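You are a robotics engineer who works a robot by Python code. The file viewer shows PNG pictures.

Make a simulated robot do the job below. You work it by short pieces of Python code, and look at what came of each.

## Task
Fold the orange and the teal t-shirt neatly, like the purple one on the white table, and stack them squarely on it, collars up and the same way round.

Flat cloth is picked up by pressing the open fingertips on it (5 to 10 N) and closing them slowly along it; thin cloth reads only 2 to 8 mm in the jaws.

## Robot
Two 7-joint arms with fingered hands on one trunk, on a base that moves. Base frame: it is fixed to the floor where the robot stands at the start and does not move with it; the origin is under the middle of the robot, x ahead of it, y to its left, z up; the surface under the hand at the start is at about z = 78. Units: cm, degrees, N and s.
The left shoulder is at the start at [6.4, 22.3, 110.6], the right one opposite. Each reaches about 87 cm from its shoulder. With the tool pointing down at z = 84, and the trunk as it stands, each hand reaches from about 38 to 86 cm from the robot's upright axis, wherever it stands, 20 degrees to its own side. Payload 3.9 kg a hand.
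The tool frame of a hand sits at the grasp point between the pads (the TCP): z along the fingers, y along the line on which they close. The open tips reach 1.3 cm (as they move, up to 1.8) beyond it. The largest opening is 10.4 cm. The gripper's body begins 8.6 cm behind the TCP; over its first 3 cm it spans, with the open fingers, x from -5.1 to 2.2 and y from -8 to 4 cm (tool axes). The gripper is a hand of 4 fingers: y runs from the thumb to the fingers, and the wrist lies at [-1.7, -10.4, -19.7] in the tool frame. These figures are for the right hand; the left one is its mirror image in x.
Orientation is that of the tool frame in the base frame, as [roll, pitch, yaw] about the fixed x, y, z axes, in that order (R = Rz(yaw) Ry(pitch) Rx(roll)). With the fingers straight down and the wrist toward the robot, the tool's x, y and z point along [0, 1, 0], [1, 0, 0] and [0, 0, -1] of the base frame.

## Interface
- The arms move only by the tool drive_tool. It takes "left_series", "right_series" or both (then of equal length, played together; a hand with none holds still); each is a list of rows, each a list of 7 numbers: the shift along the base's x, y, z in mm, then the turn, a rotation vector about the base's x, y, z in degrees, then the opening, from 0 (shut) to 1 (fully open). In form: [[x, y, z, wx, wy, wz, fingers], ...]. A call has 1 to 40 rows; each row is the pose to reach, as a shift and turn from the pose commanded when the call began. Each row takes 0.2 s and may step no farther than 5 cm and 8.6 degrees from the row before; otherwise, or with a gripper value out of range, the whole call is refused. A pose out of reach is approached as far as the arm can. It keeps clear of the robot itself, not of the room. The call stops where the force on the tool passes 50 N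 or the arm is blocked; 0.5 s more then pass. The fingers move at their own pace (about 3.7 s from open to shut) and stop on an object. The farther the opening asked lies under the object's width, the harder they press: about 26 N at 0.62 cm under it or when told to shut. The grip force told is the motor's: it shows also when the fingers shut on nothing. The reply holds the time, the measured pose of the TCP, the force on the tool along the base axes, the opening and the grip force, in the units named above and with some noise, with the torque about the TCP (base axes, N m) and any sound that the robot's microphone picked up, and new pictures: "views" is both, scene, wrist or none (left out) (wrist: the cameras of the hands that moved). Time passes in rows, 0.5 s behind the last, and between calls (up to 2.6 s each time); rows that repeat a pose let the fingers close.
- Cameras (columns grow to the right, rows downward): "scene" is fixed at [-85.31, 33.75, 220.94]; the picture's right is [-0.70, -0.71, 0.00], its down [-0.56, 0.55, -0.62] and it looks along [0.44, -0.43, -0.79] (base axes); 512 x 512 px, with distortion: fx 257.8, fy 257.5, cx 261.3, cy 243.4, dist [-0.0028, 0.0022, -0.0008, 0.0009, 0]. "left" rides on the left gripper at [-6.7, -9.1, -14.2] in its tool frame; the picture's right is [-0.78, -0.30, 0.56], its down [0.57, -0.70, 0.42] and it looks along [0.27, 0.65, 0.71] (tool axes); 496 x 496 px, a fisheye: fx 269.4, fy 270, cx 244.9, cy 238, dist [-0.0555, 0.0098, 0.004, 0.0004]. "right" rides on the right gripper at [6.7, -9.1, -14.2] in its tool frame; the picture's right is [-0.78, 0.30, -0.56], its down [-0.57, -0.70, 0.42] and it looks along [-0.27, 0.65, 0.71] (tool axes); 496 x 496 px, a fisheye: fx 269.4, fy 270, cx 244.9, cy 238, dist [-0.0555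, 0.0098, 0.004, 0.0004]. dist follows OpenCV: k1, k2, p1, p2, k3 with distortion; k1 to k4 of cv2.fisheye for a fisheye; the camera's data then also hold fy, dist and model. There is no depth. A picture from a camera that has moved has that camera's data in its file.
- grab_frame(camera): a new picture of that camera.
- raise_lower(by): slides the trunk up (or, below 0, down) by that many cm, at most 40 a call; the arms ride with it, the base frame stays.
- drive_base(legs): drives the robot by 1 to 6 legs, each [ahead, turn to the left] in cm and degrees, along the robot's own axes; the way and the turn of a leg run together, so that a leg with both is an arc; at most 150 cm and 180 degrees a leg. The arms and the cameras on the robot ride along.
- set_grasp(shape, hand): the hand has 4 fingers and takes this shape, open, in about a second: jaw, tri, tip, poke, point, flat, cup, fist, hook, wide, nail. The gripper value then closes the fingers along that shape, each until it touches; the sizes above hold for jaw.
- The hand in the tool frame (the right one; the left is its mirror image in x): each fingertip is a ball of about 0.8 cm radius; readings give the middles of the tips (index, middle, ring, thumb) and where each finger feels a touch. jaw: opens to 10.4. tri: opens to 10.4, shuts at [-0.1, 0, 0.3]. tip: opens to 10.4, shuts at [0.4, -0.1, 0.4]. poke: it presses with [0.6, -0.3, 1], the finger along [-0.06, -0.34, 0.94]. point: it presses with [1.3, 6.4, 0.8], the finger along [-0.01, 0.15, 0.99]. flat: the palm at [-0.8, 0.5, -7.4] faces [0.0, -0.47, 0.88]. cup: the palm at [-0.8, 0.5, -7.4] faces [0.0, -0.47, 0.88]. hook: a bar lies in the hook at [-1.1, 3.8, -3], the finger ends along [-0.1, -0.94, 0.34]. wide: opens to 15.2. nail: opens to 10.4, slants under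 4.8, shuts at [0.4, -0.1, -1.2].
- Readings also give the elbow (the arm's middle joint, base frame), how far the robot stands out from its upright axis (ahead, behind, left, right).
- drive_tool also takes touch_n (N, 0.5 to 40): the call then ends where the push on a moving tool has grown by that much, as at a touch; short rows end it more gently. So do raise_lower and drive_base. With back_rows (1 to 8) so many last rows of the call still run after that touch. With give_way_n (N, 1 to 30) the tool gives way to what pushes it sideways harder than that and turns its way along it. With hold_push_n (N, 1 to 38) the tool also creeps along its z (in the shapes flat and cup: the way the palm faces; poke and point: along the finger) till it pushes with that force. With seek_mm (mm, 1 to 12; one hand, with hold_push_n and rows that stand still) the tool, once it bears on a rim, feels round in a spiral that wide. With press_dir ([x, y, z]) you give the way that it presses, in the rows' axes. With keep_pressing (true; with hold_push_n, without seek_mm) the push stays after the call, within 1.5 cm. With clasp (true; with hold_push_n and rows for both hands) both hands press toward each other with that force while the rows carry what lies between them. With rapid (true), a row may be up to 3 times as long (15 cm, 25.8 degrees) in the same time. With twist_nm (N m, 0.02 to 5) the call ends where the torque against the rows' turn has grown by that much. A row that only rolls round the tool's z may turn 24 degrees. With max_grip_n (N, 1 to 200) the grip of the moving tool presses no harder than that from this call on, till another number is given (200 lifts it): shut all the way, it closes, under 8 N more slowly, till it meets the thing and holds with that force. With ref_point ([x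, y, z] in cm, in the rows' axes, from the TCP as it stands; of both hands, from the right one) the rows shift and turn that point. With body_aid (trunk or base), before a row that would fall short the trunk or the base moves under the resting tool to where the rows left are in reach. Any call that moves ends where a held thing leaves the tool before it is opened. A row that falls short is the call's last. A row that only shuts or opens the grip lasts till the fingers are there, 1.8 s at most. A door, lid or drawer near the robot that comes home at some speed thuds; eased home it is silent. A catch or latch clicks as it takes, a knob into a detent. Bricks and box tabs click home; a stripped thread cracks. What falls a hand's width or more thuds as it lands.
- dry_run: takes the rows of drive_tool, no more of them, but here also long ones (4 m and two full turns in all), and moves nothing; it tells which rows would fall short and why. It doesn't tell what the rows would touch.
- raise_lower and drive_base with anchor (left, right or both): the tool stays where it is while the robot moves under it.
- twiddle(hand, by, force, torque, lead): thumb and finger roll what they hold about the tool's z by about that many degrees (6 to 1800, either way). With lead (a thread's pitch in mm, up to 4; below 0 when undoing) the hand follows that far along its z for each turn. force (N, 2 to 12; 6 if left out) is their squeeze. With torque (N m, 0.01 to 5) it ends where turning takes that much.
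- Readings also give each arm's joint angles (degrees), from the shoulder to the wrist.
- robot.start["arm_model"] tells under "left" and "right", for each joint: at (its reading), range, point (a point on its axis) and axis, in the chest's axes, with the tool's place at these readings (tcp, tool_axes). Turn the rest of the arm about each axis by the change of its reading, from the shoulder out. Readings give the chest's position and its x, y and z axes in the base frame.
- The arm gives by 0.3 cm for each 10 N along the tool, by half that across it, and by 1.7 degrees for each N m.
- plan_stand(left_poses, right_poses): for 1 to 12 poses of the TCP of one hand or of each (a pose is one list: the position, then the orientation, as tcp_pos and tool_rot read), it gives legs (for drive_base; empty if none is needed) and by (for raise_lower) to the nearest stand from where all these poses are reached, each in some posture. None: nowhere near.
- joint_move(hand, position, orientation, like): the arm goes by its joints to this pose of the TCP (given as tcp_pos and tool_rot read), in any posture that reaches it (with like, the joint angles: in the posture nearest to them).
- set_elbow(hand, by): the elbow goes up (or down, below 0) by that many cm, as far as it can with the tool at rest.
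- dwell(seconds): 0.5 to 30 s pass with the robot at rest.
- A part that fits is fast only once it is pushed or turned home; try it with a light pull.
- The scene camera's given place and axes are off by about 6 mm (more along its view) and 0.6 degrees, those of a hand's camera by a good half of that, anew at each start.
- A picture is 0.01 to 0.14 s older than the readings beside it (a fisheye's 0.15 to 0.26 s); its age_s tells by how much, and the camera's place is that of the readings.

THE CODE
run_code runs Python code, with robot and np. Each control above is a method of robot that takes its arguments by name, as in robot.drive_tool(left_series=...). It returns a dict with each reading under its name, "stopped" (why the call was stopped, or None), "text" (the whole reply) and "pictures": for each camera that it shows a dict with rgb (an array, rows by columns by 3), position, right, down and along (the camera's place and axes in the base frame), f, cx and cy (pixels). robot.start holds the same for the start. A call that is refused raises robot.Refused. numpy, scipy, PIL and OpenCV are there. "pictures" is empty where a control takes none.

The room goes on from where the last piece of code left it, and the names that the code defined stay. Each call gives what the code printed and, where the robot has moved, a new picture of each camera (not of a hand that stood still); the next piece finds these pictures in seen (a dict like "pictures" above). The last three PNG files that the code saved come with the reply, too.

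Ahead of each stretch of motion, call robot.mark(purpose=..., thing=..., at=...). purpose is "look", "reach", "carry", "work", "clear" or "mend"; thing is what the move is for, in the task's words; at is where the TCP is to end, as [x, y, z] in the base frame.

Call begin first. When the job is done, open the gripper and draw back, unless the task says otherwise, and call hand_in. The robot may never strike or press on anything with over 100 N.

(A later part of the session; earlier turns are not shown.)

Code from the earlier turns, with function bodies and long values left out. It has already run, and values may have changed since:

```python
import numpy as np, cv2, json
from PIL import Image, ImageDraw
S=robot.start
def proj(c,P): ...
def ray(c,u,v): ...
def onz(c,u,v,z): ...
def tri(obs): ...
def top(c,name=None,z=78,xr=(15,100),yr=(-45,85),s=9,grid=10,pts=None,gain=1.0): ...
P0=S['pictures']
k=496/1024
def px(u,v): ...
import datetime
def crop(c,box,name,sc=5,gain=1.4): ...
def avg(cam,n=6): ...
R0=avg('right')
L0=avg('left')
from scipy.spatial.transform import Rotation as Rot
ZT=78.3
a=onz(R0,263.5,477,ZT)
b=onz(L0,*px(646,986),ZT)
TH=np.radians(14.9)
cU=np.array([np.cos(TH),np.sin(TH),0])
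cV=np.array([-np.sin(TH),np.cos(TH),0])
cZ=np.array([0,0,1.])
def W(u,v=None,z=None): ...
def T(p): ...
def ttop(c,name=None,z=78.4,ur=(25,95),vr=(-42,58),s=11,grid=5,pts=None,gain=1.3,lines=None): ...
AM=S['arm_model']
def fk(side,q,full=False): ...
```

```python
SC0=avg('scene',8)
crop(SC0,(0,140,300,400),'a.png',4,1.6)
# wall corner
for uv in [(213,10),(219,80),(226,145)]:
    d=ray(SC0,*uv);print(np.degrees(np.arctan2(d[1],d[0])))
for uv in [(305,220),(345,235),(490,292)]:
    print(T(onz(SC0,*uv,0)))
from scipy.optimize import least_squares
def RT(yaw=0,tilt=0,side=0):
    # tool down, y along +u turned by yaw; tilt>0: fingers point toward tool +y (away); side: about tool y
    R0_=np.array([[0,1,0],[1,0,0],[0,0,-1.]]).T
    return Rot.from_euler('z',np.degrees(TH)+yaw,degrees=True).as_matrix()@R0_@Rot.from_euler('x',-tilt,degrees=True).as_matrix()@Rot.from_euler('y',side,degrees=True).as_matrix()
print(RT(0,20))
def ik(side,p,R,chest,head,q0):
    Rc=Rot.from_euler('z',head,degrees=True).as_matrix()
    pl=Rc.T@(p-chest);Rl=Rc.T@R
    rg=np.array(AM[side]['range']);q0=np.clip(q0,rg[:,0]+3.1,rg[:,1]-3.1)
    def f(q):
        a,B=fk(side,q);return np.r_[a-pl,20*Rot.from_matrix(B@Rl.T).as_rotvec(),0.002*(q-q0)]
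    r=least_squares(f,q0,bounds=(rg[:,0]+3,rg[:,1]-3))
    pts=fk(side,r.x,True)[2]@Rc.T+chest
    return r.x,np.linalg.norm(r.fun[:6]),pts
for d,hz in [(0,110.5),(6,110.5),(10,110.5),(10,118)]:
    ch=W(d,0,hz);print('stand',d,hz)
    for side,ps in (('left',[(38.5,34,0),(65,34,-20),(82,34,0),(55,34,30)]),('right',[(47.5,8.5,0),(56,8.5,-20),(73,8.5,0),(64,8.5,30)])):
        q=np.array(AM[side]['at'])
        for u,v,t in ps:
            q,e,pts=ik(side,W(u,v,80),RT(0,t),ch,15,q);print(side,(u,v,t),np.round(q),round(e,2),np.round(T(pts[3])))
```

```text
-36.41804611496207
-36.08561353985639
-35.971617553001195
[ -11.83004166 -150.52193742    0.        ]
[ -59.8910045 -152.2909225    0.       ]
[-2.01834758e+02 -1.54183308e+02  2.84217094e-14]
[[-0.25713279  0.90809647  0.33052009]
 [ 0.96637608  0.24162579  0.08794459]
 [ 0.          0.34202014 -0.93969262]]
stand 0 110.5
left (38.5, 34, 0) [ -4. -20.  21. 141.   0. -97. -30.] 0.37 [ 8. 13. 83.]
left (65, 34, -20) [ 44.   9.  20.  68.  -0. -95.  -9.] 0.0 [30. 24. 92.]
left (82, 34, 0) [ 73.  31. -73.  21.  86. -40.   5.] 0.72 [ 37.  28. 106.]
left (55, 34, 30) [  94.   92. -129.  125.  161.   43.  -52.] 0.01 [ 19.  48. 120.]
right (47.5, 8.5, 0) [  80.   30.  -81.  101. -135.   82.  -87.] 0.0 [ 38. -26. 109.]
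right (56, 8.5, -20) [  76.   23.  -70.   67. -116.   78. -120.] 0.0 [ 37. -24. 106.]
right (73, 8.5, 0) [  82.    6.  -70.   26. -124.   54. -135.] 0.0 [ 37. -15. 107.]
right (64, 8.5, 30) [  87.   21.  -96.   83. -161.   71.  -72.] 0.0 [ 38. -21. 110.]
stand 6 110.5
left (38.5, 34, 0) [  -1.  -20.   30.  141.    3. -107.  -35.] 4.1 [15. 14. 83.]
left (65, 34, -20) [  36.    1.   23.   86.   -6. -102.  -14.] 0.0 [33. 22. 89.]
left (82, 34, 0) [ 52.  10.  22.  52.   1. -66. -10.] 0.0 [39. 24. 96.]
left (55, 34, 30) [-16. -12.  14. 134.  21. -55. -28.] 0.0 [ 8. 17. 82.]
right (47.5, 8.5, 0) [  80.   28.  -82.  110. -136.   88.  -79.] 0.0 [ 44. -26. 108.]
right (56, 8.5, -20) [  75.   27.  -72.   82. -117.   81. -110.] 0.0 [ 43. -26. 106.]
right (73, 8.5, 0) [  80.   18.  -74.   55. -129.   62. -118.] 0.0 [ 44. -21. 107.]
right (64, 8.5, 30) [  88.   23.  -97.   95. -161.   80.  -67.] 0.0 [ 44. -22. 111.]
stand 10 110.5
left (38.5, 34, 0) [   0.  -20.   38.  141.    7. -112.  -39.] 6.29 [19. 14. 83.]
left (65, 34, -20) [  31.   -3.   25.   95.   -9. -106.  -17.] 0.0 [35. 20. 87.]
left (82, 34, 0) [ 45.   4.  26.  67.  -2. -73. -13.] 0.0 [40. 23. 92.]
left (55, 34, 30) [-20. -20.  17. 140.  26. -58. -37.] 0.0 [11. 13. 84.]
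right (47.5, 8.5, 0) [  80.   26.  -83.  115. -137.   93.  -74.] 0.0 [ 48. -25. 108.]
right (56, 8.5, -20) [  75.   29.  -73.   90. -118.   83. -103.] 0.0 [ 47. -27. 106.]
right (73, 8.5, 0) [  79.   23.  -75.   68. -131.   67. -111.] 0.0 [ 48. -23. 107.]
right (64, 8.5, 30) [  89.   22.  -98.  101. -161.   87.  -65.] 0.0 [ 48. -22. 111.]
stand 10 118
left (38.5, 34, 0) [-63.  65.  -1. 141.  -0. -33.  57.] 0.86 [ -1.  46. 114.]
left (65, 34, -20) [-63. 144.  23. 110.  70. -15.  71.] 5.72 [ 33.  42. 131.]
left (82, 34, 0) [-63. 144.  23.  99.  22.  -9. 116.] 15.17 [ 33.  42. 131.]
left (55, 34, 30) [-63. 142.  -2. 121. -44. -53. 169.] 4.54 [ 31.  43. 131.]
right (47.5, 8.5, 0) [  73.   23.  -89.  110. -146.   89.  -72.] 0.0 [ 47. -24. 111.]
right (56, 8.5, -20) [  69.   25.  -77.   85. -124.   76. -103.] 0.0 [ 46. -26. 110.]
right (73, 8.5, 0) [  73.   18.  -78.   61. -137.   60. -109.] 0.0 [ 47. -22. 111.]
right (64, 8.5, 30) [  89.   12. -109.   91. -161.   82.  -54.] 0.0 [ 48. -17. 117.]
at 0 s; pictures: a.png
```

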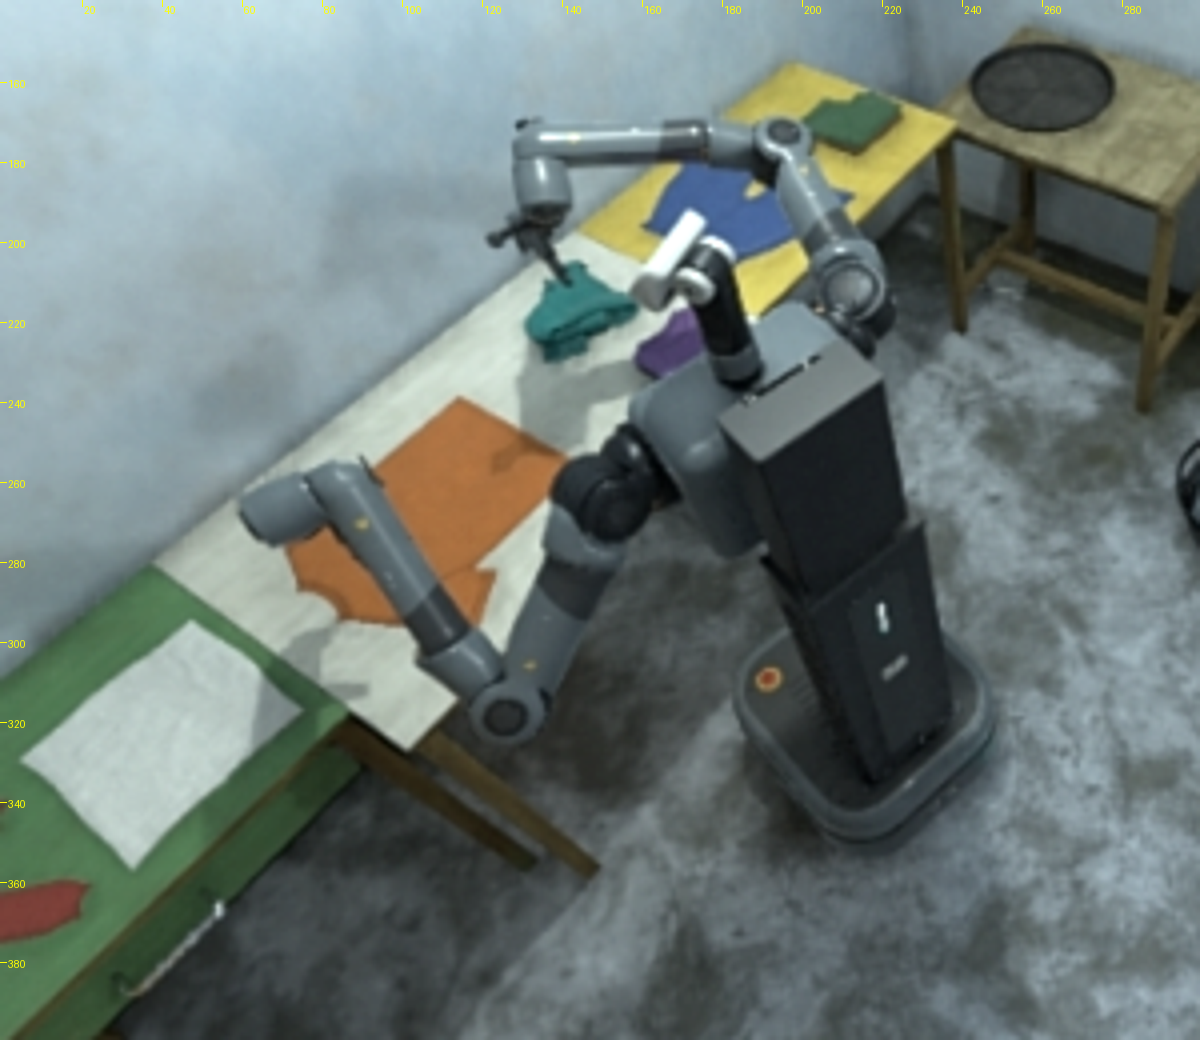

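```python
print('corner',T(onz(SC0,232,187,0)),'left leg foot',T(onz(SC0,148,357,0)))
for z in (15,25):
    print(z,[np.round(onz(SC0,u,v,z)[:2]) for u,v in [(184,312),(192,300),(200,332),(214,342),(228,337),(246,316),(243,303)]])
def pose(u,v,z,R): return list(np.round(W(u,v,z),2))+list(np.round(Rot.from_matrix(R).as_euler('xyz',degrees=True),2))
Lp=[pose(39.5,34.5,80,RT(0)),pose(64,34.5,81,RT(0,-20)),pose(80.5,34.5,80,RT(0)),pose(57,34.5,81,RT(0,25))]
Rp=[pose(48,8.5,80,RT(0)),pose(56,8.5,81,RT(0,-20)),pose(72.5,8.5,80,RT(0)),pose(64,8.5,81,RT(0,25))]
print(robot.plan_stand(left_poses=Lp,right_poses=Rp))
crop(L0,(400,250,496,450),'a.png',5,2.2)
crop(R0,(60,420,420,496),'b.png',3,2.2)
```

```text
corner [  95.64489443 -155.92260449    0.        ] left leg foot [33.81902673 53.20122524  0.        ]
15 [array([23., 18.]), array([27.,  7.]), array([-0., 19.]), array([-14.,  16.]), array([-19.,   5.]), array([-16., -16.]), array([ -6., -22.])]
25 [array([18., 19.]), array([22.,  9.]), array([-4., 20.]), array([-18.,  17.]), array([-22.,   7.]), array([-19., -14.]), array([ -9., -20.])]
{'stopped': None, 'text': 'legs: [[0.0, 45.0], [21.21, 0.0], [0.0, -45.0]]\nby: 10.0', 'legs': [[0.0, 45.0], [21.21, 0.0], [0.0, -45.0]], 'by': 10.0, 'pictures': {}}
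at 0 s; pictures: scene, a.png, b.png
```

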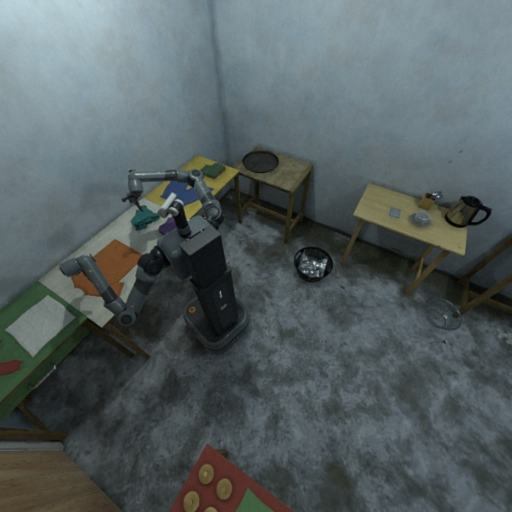

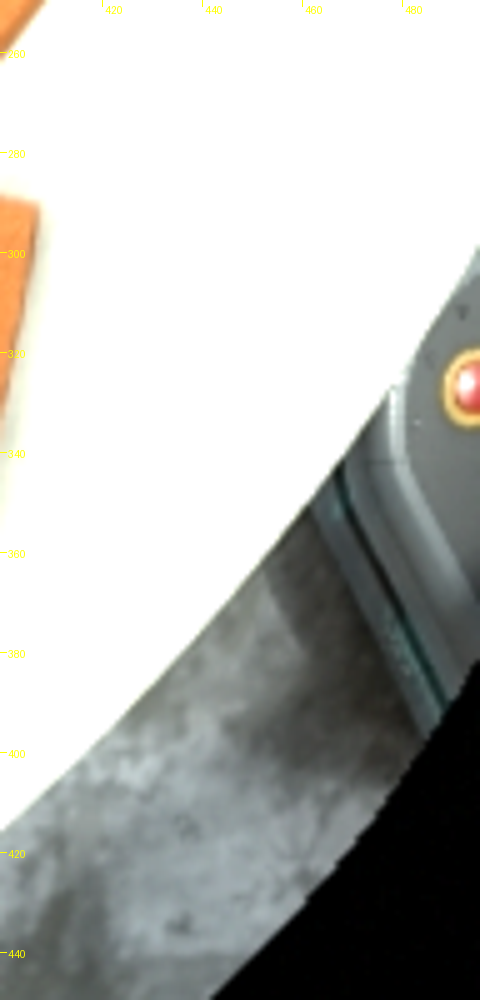

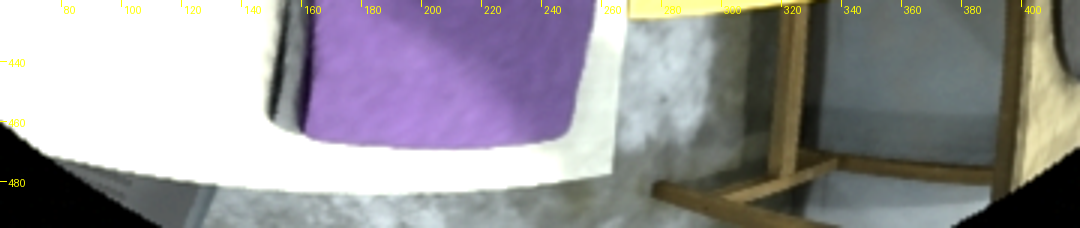

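```python
def show(r,keys=('tcp_pos','tool_rot','force','gripper_width','finger_force','elbow','joint angles')):
    print('t',r['t'],'stopped:',r['stopped'],'base',r.get('robot x, y, heading'),'chest',r.get('chest position'))
    for s_ in('left','right'):
        print(s_,'T',np.round(T(r[s_+'_tcp_pos']),2),'rot',r[s_+'_tool_rot'],'F',r[s_+'_force'],'w',r[s_+'_gripper_width'],'ff',r[s_+'_finger_force'],'elb',np.round(T(r[s_+'_elbow'])),'q',r[s_+'_joint angles'])
robot.mark(purpose='reach',thing='orange t-shirt',at=list(W(39.5,34.5,80)))
r=robot.drive_base(legs=[[7,15]]);show(r)
r=robot.raise_lower(by=7);show(r)
print(r['text'])
```

```text
t 1.7 stopped: None base [6.76, 1.1, 15.0] chest [6.94, 0.96, 110.49]
left T [41.22 47.8  99.79] rot [179.7, -0.1, 105.0] F [0.2, -0.3, 0.0] w 10.38 ff 0.0 elb [ 8. 44. 93.] q [-17.7, 46.9, 56.6, 137.4, 73.4, -103.0, 6.2]
right T [ 63.19   3.74 106.64] rot [179.9, 0.3, 104.8] F [-0.2, -0.2, 0.0] w 10.38 ff 0.0 elb [ 43. -30. 121.] q [98.5, 42.0, -63.6, 87.8, -110.1, 89.6, -114.8]
t 3.1 stopped: None base [6.77, 1.1, 15.1] chest [6.93, 0.91, 117.44]
left T [ 41.2   47.73 106.72] rot [179.7, -0.1, 105.1] F [0.3, -0.3, 0.1] w 10.38 ff 0.1 elb [  7.  44. 100.] q [-17.8, 46.9, 56.5, 137.5, 73.3, -102.8, 6.3]
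right T [ 63.19   3.72 113.6 ] rot [179.9, 0.3, 104.8] F [-0.3, -0.2, 0.2] w 10.38 ff 0.1 elb [ 43. -30. 128.] q [98.5, 42.1, -63.7, 87.8, -110.1, 89.5, -114.8]
t: 3.1
left_tcp_pos: [27.54, 56.72, 106.72]
left_tool_rot: [179.7, -0.1, 105.1]
left_force: [0.3, -0.3, 0.1]
left_moment: [0.03, 0.04, 0.02]
left_gripper_width: 10.38
left_finger_force: 0.1
left_shape: jaw
left_fingertips: [[-1.17, 5.92, 0.34], [1.09, 5.99, 0.43], [3.54, 5.97, -0.03], [-0.06, -6.05, 0.13]]
left_joint angles: [-17.8, 46.9, 56.5, 137.5, 73.3, -102.8, 6.3]
left_elbow: [-4.09, 44.4, 100.18]
right_tcp_pos: [60.11, 19.84, 113.6]
right_tool_rot: [179.9, 0.3, 104.8]
right_force: [-0.3, -0.2, 0.2]
right_moment: [0.02, -0.03, 0.01]
right_gripper_width: 10.38
right_finger_force: 0.1
right_shape: jaw
right_fingertips: [[1.23, 5.97, 0.28], [-1.13, 5.97, 0.28], [-3.44, 6.04, 0.02], [0.06, -6.01, 0.13]]
right_joint angles: [98.5, 42.1, -63.7, 87.8, -110.1, 89.5, -114.8]
right_elbow: [49.09, -18.21, 127.69]
trunk travel left (down, up): [-62.8, 31.2]
robot x, y, heading: [6.77, 1.1, 15.1]
stands out: [64.0, 24.0, 54.0, 36.0]
chest position: [6.93, 0.91, 117.44]
chest axes: [[0.9661, 0.2582, -0.0005], [-0.2582, 0.9661, -0.0001], [0.0004, 0.0003, 1.0]]
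at 3 s; pictures: scene, right, left
```

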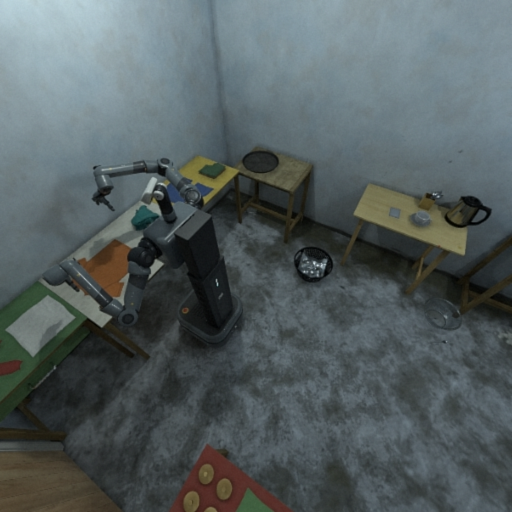

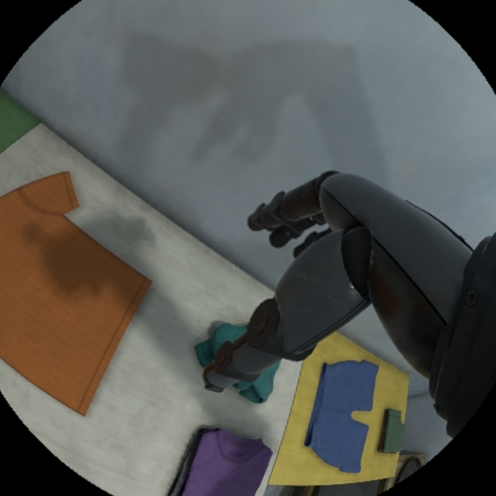

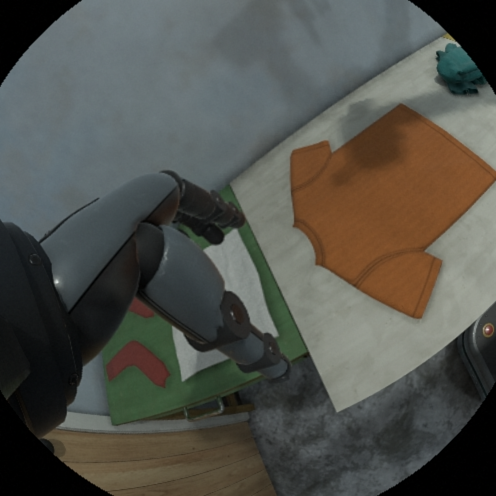

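```python
R1=avg('right',5);L1=avg('left',5)
ttop(L1,'a.png',z=78.6,ur=(25,95),vr=(-10,60),s=14)
ttop(R1,'b.png',z=78.6,ur=(25,95),vr=(-42,50),s=12)
ttop(R1,'c.png',z=81.5,ur=(30,60),vr=(-40,-5),s=26,gain=2)
```

```text
at 3 s; pictures: a.png, b.png, c.png
```

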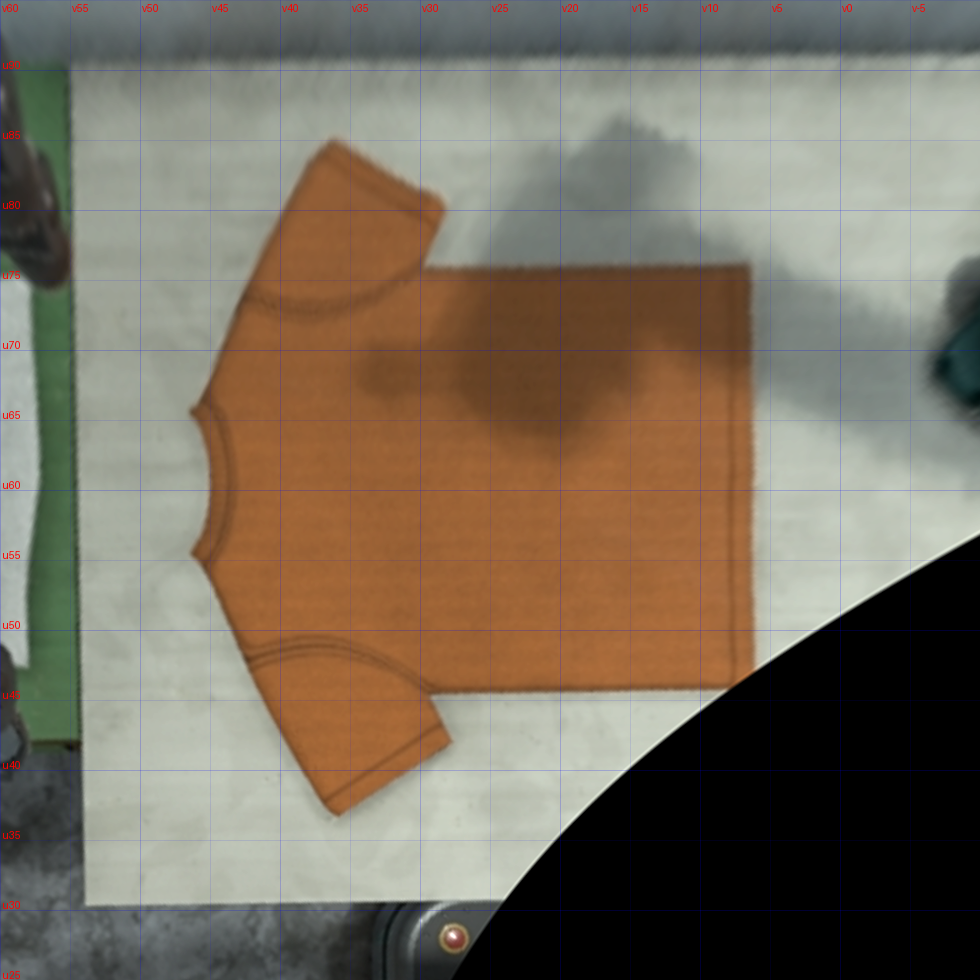

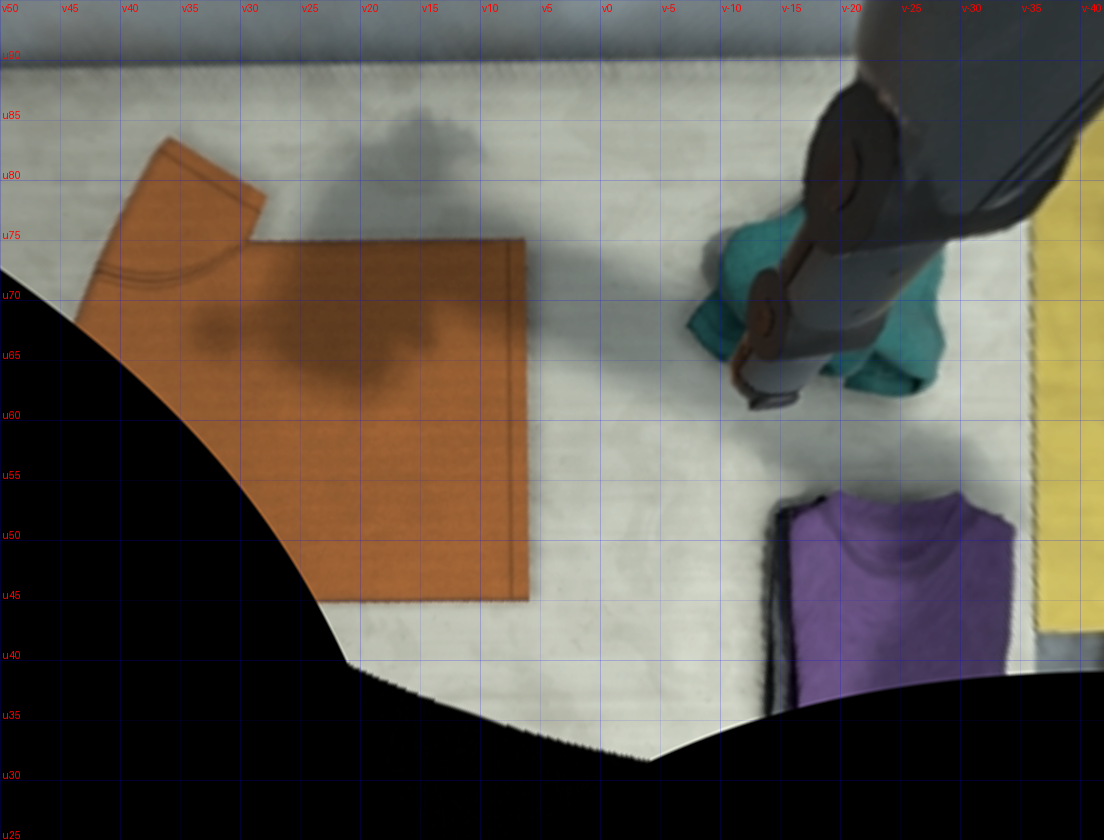

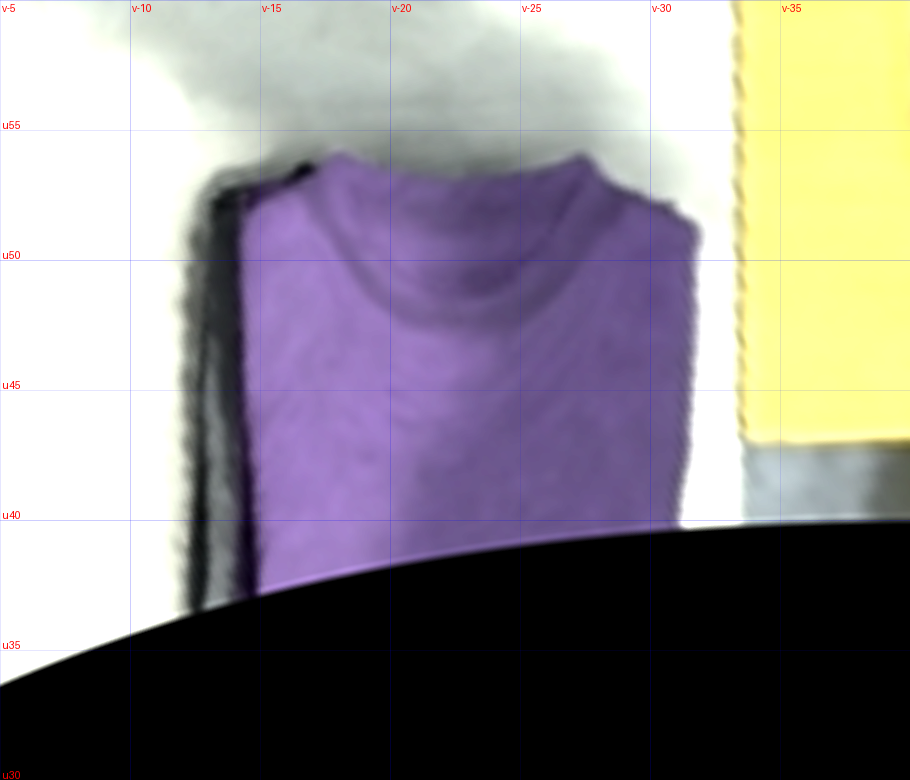

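```python
from scipy.interpolate import PchipInterpolator, CubicSpline
from scipy.spatial.transform import Slerp
cmd={};last={'r':r}
def sync(r,sides=('left','right'),op=None):
    for s_ in sides:
        o=cmd[s_][2] if s_ in cmd else 10.4
        cmd[s_]=[np.array(r[s_+'_tcp_pos'],float),Rot.from_euler('xyz',r[s_+'_tool_rot'],degrees=True).as_matrix(),o]
sync(r)
def traj(side,wps,n,ease=True,tk=None):
    p0,R0_,o0=cmd[side]
    P=[p0];Rs=[R0_];O=[o0]
    for w in wps:
        P.append(W(*w[:3]));Rs.append(w[3] if len(w)>3 and w[3] is not None else Rs[-1]);O.append(w[4] if len(w)>4 and w[4] is not None else O[-1])
    P=np.array(P)
    if tk is None: tk=np.linspace(0,1,len(P))
    s=np.arange(1,n+1)/n
    if ease: s=0.45*s+0.55*(3*s**2-2*s**3)
    s=np.clip(s,0,1)
    pos=PchipInterpolator(tk,P,axis=0)(s);rot=Slerp(tk,Rot.from_matrix(np.array(Rs)))(s);op=np.interp(s,tk,O)
    return pos,rot,op
def rows_of(side,pos,rot,op):
    p0,R0_,o0=cmd[side]
    rv=(rot*Rot.from_matrix(R0_).inv()).as_rotvec(degrees=True)
    return [[*map(float,np.round((p-p0)*10,2)),*map(float,np.round(w,3)),float(np.clip(o/10.4,0,1))] for p,w,o in zip(pos,rv,op)]
def steps(side,pos,rot):
    p0,R0_,_=cmd[side];P=np.vstack([p0,pos]);Rr=Rot.concatenate([Rot.from_matrix(R0_),rot])
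    return np.linalg.norm(np.diff(P,axis=0),axis=1).max(),np.degrees((Rr[1:]*Rr[:-1].inv()).magnitude()).max()
def mv(L=None,R=None,n=None,vmax=3.5,wmax=7.5,dry=False,hold=0,ease=True,tk=None,quiet=False,**kw):
    D={k:v for k,v in(('left',L),('right',R)) if v is not None}
    for m in ([n] if n else range(2,41)):
        tr={k:traj(k,v,m,ease,tk) for k,v in D.items()}
        st=[steps(k,*tr[k][:2]) for k in tr]
        if all(a<=vmax and b<=wmax for a,b in st): break
    ser={}
    for k in tr:
        rw=rows_of(k,*tr[k]);ser[k+'_series']=rw+[rw[-1]]*hold
    if dry:
        d=robot.dry_run(**ser);print('rows',m,np.round(st,1).tolist(),d['text']);return d
    r=robot.drive_tool(**ser,**kw);last['r']=r
    for k in tr:
        cmd[k]=[tr[k][0][-1],tr[k][1][-1].as_matrix(),tr[k][2][-1]]
        err=np.linalg.norm(cmd[k][0]-r[k+'_tcp_pos'])
        if r['stopped'] or 'hold_push_n' in kw or err>0.6:
            print(k,'resync, off by',round(err,2));sync(r,(k,))
    if not quiet: show(r)
    return r
def extra(r):
    for l in r['text'].split('\n'):
        if not any(l.startswith(k) for k in ('t:','left_tcp','right_tcp','left_tool','right_tool','left_joint','right_joint','left_elbow','right_elbow','trunk travel','robot x','stands','chest','left_shape','right_shape','left_gripper','right_gripper','left_finger_force','right_finger_force')): print('  ',l)
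Lw=[(40.3,35,83.5,RT(0),3.0)];Rw=[(48,8.6,83.5,RT(15),2.8)]
mv(Lw,Rw,dry=True)
```

```text
rows 13 [[2.6, 0.0], [3.3, 1.5]] left hand would fall short: row 5, 6, 7, 8, 9, 10, 11, 12, 13 (row 5: joint 1, 4 at its end (1 is at the shoulder); short by 2.3 cm and 0.0 degrees; another posture of the arm reaches the last pose; with body_aid the robot looks for a place from which the rows are in reach)
left fingertips at the last pose, as now bent (base frame): [[35.9, 44.5, 83.3], [35.4, 46.8, 83.2], [34.8, 49.1, 83.6], [24.1, 42.7, 83.5]]
right fingertips at the last pose, as now bent (base frame): [[48.6, 24.6, 83.3], [49.9, 22.6, 83.2], [51.0, 20.6, 83.6], [38.9, 17.6, 83.5]]
at 3 s; pictures: scene
```

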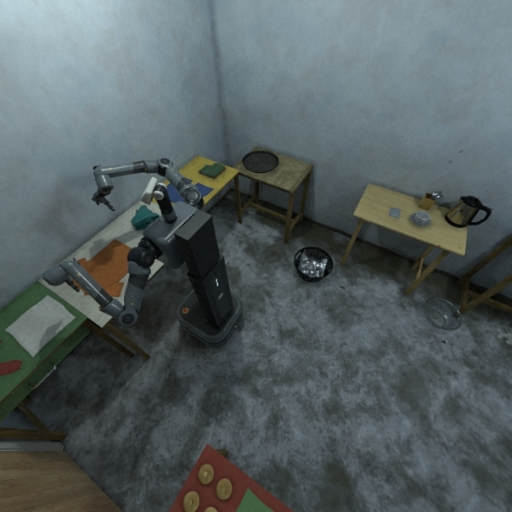

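```python
for mid in [(44,45,92),(47,44,92)]:
  for yaw in (0,-15):
    Lw=[(*mid,RT(yaw/2),6),(40.3,35,83.5,RT(yaw),3.0),(40.3,35,79.5)]
    d=mv(Lw,None,dry=True,tk=[0,.5,.85,1])
```

```text
rows 18 [[3.3, 0.1]] left hand would fall short: row 13 (row 13: joint 1, 4 at its end (1 is at the shoulder); short by 1.0 cm and 0.0 degrees; another posture of the arm reaches the last pose; with body_aid the robot looks for a place from which the rows are in reach)
left fingertips at the last pose, as now bent (base frame): [[35.9, 44.5, 79.3], [35.4, 46.8, 79.2], [34.8, 49.1, 79.6], [24.1, 42.7, 79.5]]
rows 18 [[3.3, 1.5]] left hand would fall short: row 14 (row 14: the arm would meet the robot's body; short by 1.9 cm and 1.0 degrees; another posture of the arm reaches the last pose; with body_aid the robot looks for a place from which the rows are in reach)
left fingertips at the last pose, as now bent (base frame): [[35.8, 43.0, 79.3], [35.9, 45.3, 79.2], [35.9, 47.7, 79.6], [23.9, 44.2, 79.5]]
rows 18 [[3.5, 0.1]] every row is in reach
left fingertips at the last pose, as now bent (base frame): [[35.9, 44.5, 79.3], [35.4, 46.8, 79.2], [34.8, 49.1, 79.6], [24.1, 42.7, 79.5]]
rows 18 [[3.5, 1.5]] every row is in reach
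left fingertips at the last pose, as now bent (base frame): [[35.8, 43.0, 79.3], [35.9, 45.3, 79.2], [35.9, 47.7, 79.6], [23.9, 44.2, 79.5]]
at 3 s; pictures: scene
```

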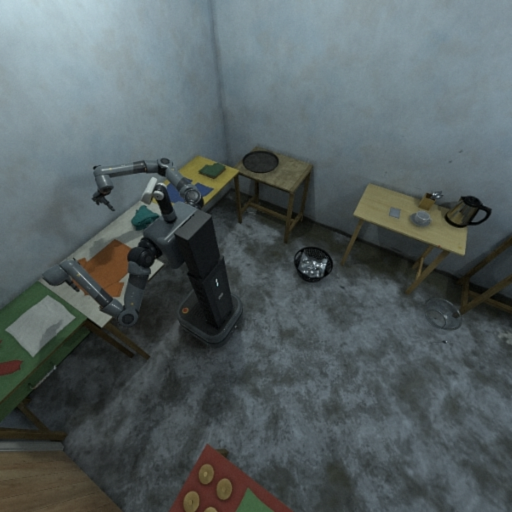

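```python
Lw=[(47,44,92,RT(0),6),(40.3,35,82.5,RT(0),3.0)];Rw=[(54,6.5,96,RT(8),6),(48,8.6,82.5,RT(15),2.8)]
d=mv(Lw,Rw,dry=True,tk=[0,.55,1])
if 'every row' in d['text']:
    robot.mark(purpose='reach',thing='orange t-shirt, near sleeve and hem corner',at=list(W(40.3,35,80)))
    r=mv(Lw,Rw,tk=[0,.55,1]);extra(r)
```

```text
rows 13 [[2.9, 0.1], [3.4, 1.5]] every row is in reach
left fingertips at the last pose, as now bent (base frame): [[35.9, 44.5, 82.3], [35.4, 46.8, 82.2], [34.8, 49.1, 82.6], [24.1, 42.7, 82.5]]
right fingertips at the last pose, as now bent (base frame): [[48.6, 24.6, 82.3], [49.9, 22.6, 82.2], [51.0, 20.6, 82.6], [38.9, 17.6, 82.5]]
t 6.4 stopped: None base [6.77, 1.1, 15.1] chest [6.89, 0.85, 117.48]
left T [40.18 34.91 82.6 ] rot [180.0, -0.1, 104.9] F [0.1, -0.1, 0.6] w 2.87 ff 0.0 elb [ -4.  44. 110.] q [-54.4, 58.6, 7.7, 143.8, 23.0, -44.8, 37.2]
right T [47.91  8.52 82.62] rot [179.7, -0.1, 119.7] F [0.1, 0.0, 0.0] w 2.81 ff 0.0 elb [ 44. -28. 114.] q [77.3, 29.4, -86.9, 110.0, -142.1, 75.4, -88.3]
   left_force: [0.1, -0.1, 0.6]
   left_moment: [0.01, 0.05, 0.01]
   left_fingertips: [[-0.92, 2.22, 0.3], [1.09, 2.33, 0.4], [3.09, 2.26, 0.0], [0.04, -2.3, 0.23]]
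   right_force: [0.1, 0.0, 0.0]
   right_moment: [0.0, 0.01, 0.02]
   right_fingertips: [[0.89, 2.05, 0.39], [-1.14, 2.04, 0.33], [-3.11, 2.22, -0.03], [0.04, -2.37, 0.34]]
   left joints allow a turn about the tool's z of: [230.0, -10.0]
   right joints allow a turn about the tool's z of: [320.0, -50.0]
at 6 s; pictures: scene, right, left
```

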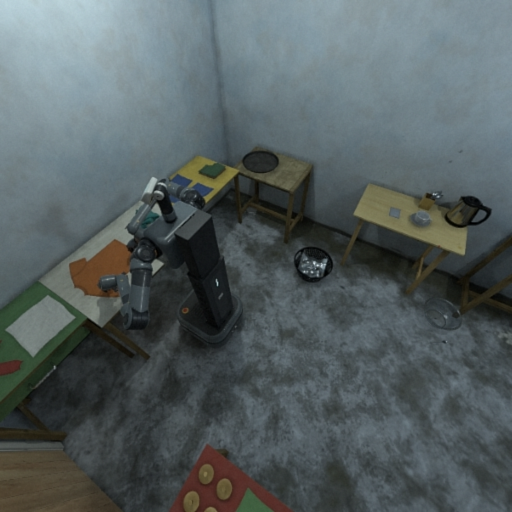

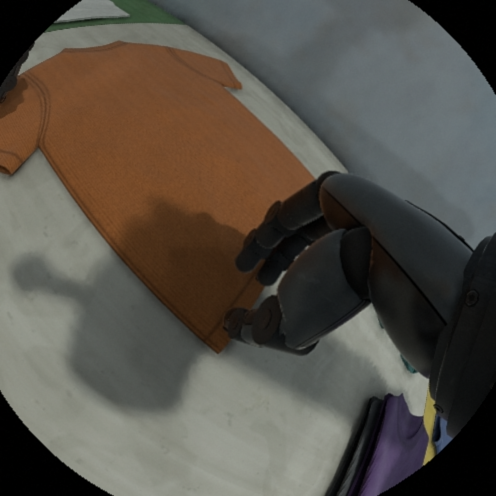

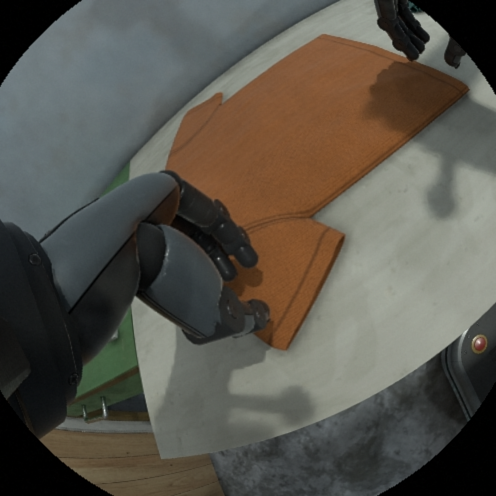

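```python
def tips(r,s_):
    R_=Rot.from_euler('xyz',r[s_+'_tool_rot'],degrees=True).as_matrix()
    return np.array(r[s_+'_tcp_pos'])+np.array(r[s_+'_fingertips'])@R_.T
def over(c,box,name,P,sc=5,gain=1.5):
    crop(c,box,name,sc,gain);I=Image.open(name);D=ImageDraw.Draw(I)
    for p in P:
        u,v=proj(c,p);x=(u-box[0]+.5)*sc;y=(v-box[1]+.5)*sc;D.ellipse([x-4,y-4,x+4,y+4],outline=(0,255,255))
    I.save(name)
R2=avg('right',4);L2=avg('left',4)
for s_,c,nm in(('left',L2,'a.png'),('right',R2,'b.png')):
    t=tips(r,s_);g=t.copy();g[:,2]=78.5
    over(c,(170,200,350,370),nm,list(t)+list(g))
print(T(tri([(R2,218.5,353),(R1,85,415),(R0,*px(72,757))])[0]),tri([(R2,218.5,353),(R1,85,415),(R0,*px(72,757))])[1])
print(T(tri([(L2,282,350.5),(L1,420,318.5),(L0,*px(806,756))])[0]))
print(T(onz(R2,218.5,353,78.5)),T(onz(L2,282,350.5,78.5)))
ttop(L2,'c.png',z=78.5,ur=(28,62),vr=(0,50),s=20,pts=list(T(tips(r,'left')))+list(T(tips(r,'right'))))
```

```text
[45.02900864  5.90062706 78.36416411] [array([-0.6, -0.4]), array([-0.3,  0.9]), array([ 0.5, -1. ])]
[36.59430698 35.94825444 77.90934979]
[44.9769881   5.89292073 78.5       ] [36.36964358 35.71779798 78.5       ]
at 6 s; pictures: a.png, b.png, c.png
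```

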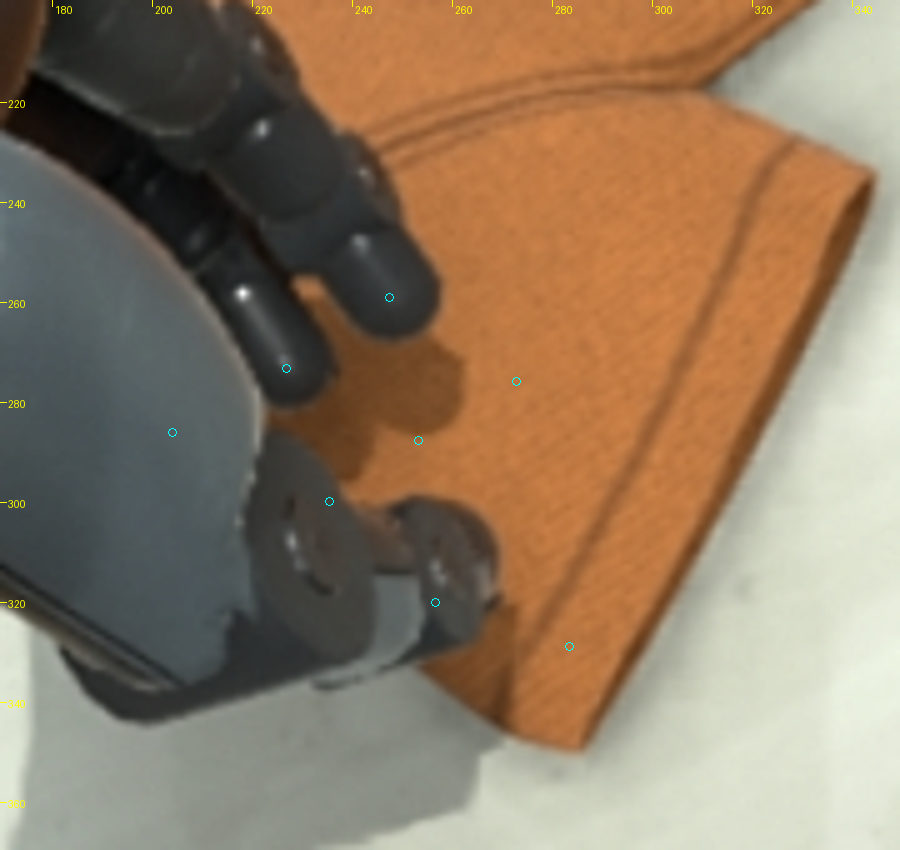

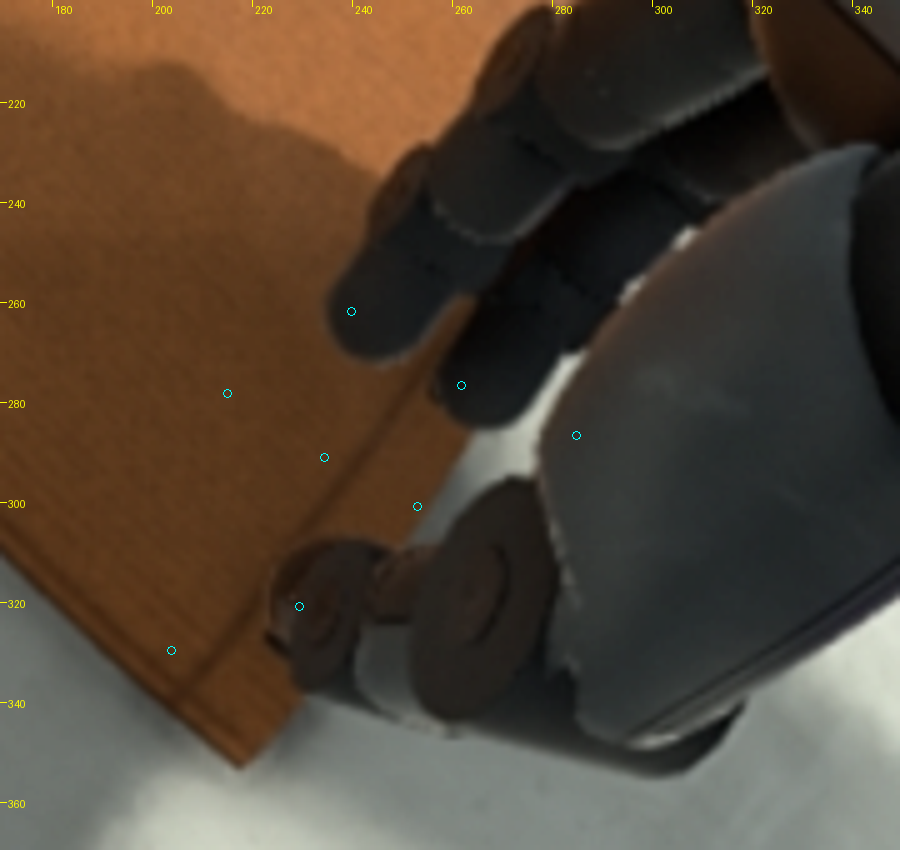

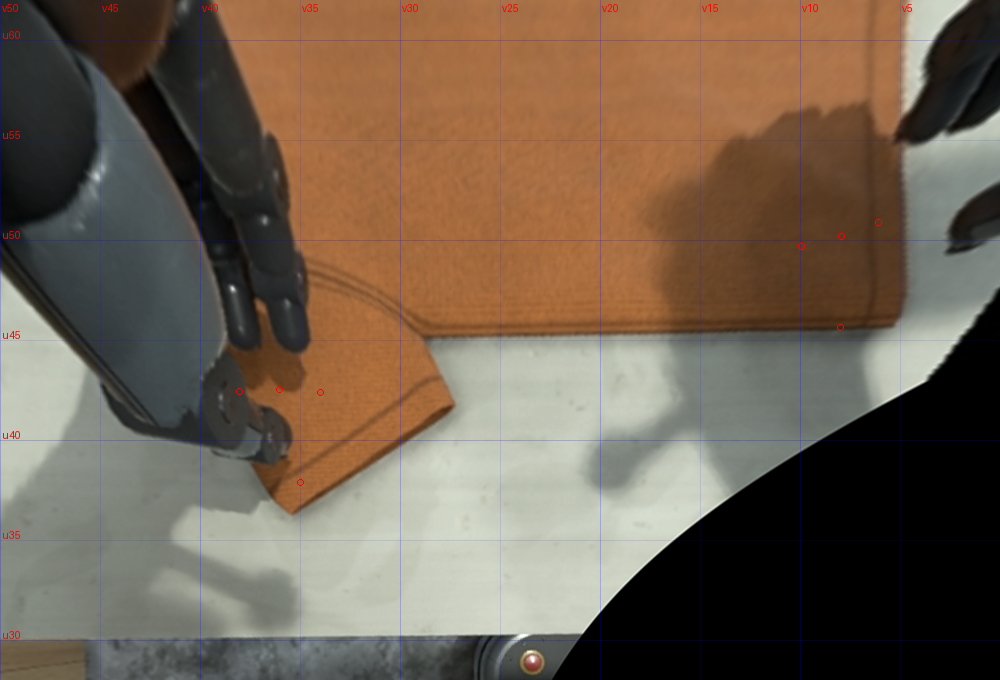

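```python
def still(side,ops): return [[0,0,0,0,0,0,float(np.clip(o/10.4,0,1))] for o in ops]
def press(sides,F=7,n=6,**kw):
    r=robot.drive_tool(**{s_+'_series':still(s_,[cmd[s_][2]]*n) for s_ in sides},hold_push_n=F,**kw);last['r']=r
    sync(r,sides);return r
def pinch(sides,F=7,n0=5,n=8,hold=2,**kw):
    r=robot.drive_tool(**{s_+'_series':still(s_,[cmd[s_][2]]*n0+list(np.linspace(cmd[s_][2],0,n+1)[1:])+[0]*hold) for s_ in sides},hold_push_n=F,**kw);last['r']=r
    sync(r,sides)
    for s_ in sides: cmd[s_][2]=0
    return r
r=mv([(40.3,35.1,80.2)],[(48,8.6,80.2)],n=3,quiet=True)
r=pinch(('left','right'),7,n0=7);show(r);extra(r)
```

```text
t 12.8 stopped: None base [6.77, 1.1, 15.1] chest [6.81, 0.8, 117.48]
left T [40.32 35.04 79.67] rot [179.5, 0.0, 104.9] F [0.3, -0.4, 7.1] w 0.64 ff 25.6 elb [ -3.  43. 108.] q [-51.1, 56.2, 1.9, 139.3, 18.9, -42.3, 36.5]
right T [47.98  8.61 79.1 ] rot [179.6, -0.1, 119.7] F [0.1, 0.0, 7.7] w 0.52 ff 25.7 elb [ 44. -27. 112.] q [74.7, 26.9, -90.0, 106.4, -146.0, 72.9, -86.8]
   left_force: [0.3, -0.4, 7.1]
   left_mean force: [0.31, 0.07, 5.94]
   left_moment: [-0.01, -0.09, 0.02]
   left_fingertips: [[-0.8, 1.08, 0.32], [1.09, 0.99, 0.24], [3.02, 0.73, 0.02], [0.04, -0.2, -0.05]]
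   right_force: [0.1, 0.0, 7.7]
   right_mean force: [0.19, 0.24, 5.57]
   right_moment: [-0.01, -0.07, -0.02]
   right_fingertips: [[0.79, 1.01, 0.3], [-1.06, 0.85, 0.31], [-2.98, 0.55, -0.07], [-0.03, -0.27, -0.01]]
   left joints allow a turn about the tool's z of: [30.0, -110.0]
   right joints allow a turn about the tool's z of: [320.0, -50.0]
at 13 s; pictures: scene, right, left
```

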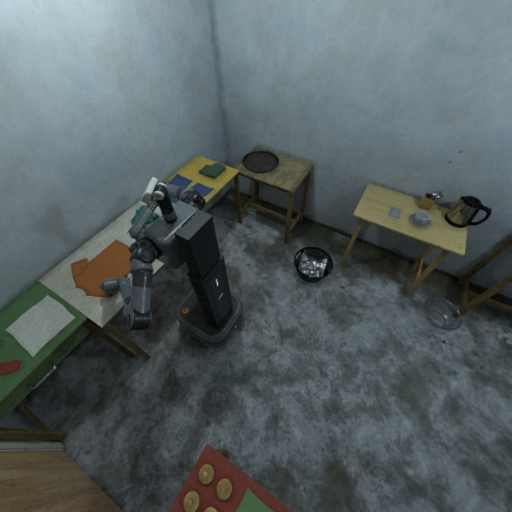

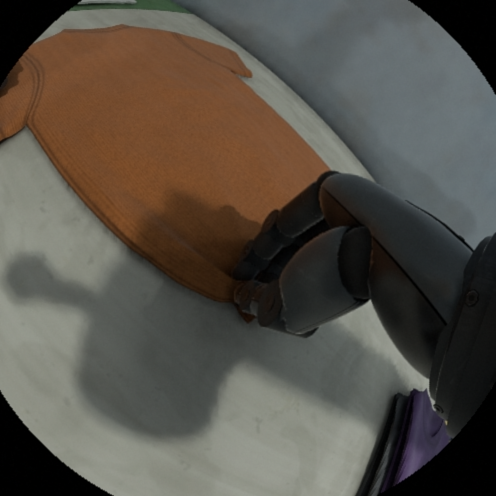

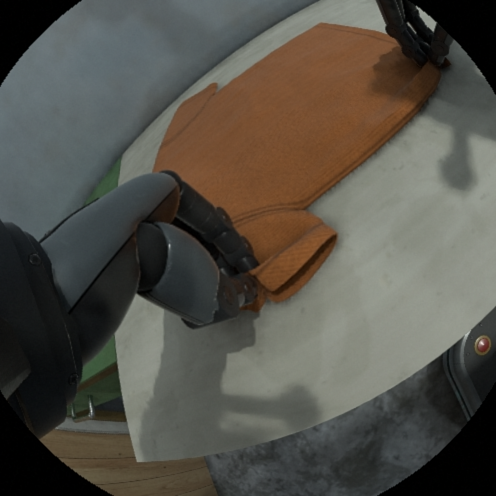

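```python
R3=seen['right'];L3=seen['left']
crop(L3,(170,190,350,350),'a.png',5,1.6);crop(R3,(130,200,330,360),'b.png',5,2.2)
ttop(L3,'c.png',z=78.4,ur=(28,92),vr=(-5,55),s=15,pts=list(T(tips(r,'left')))+list(T(tips(r,'right'))))
```

```text
at 13 s; pictures: a.png, b.png, c.png
```

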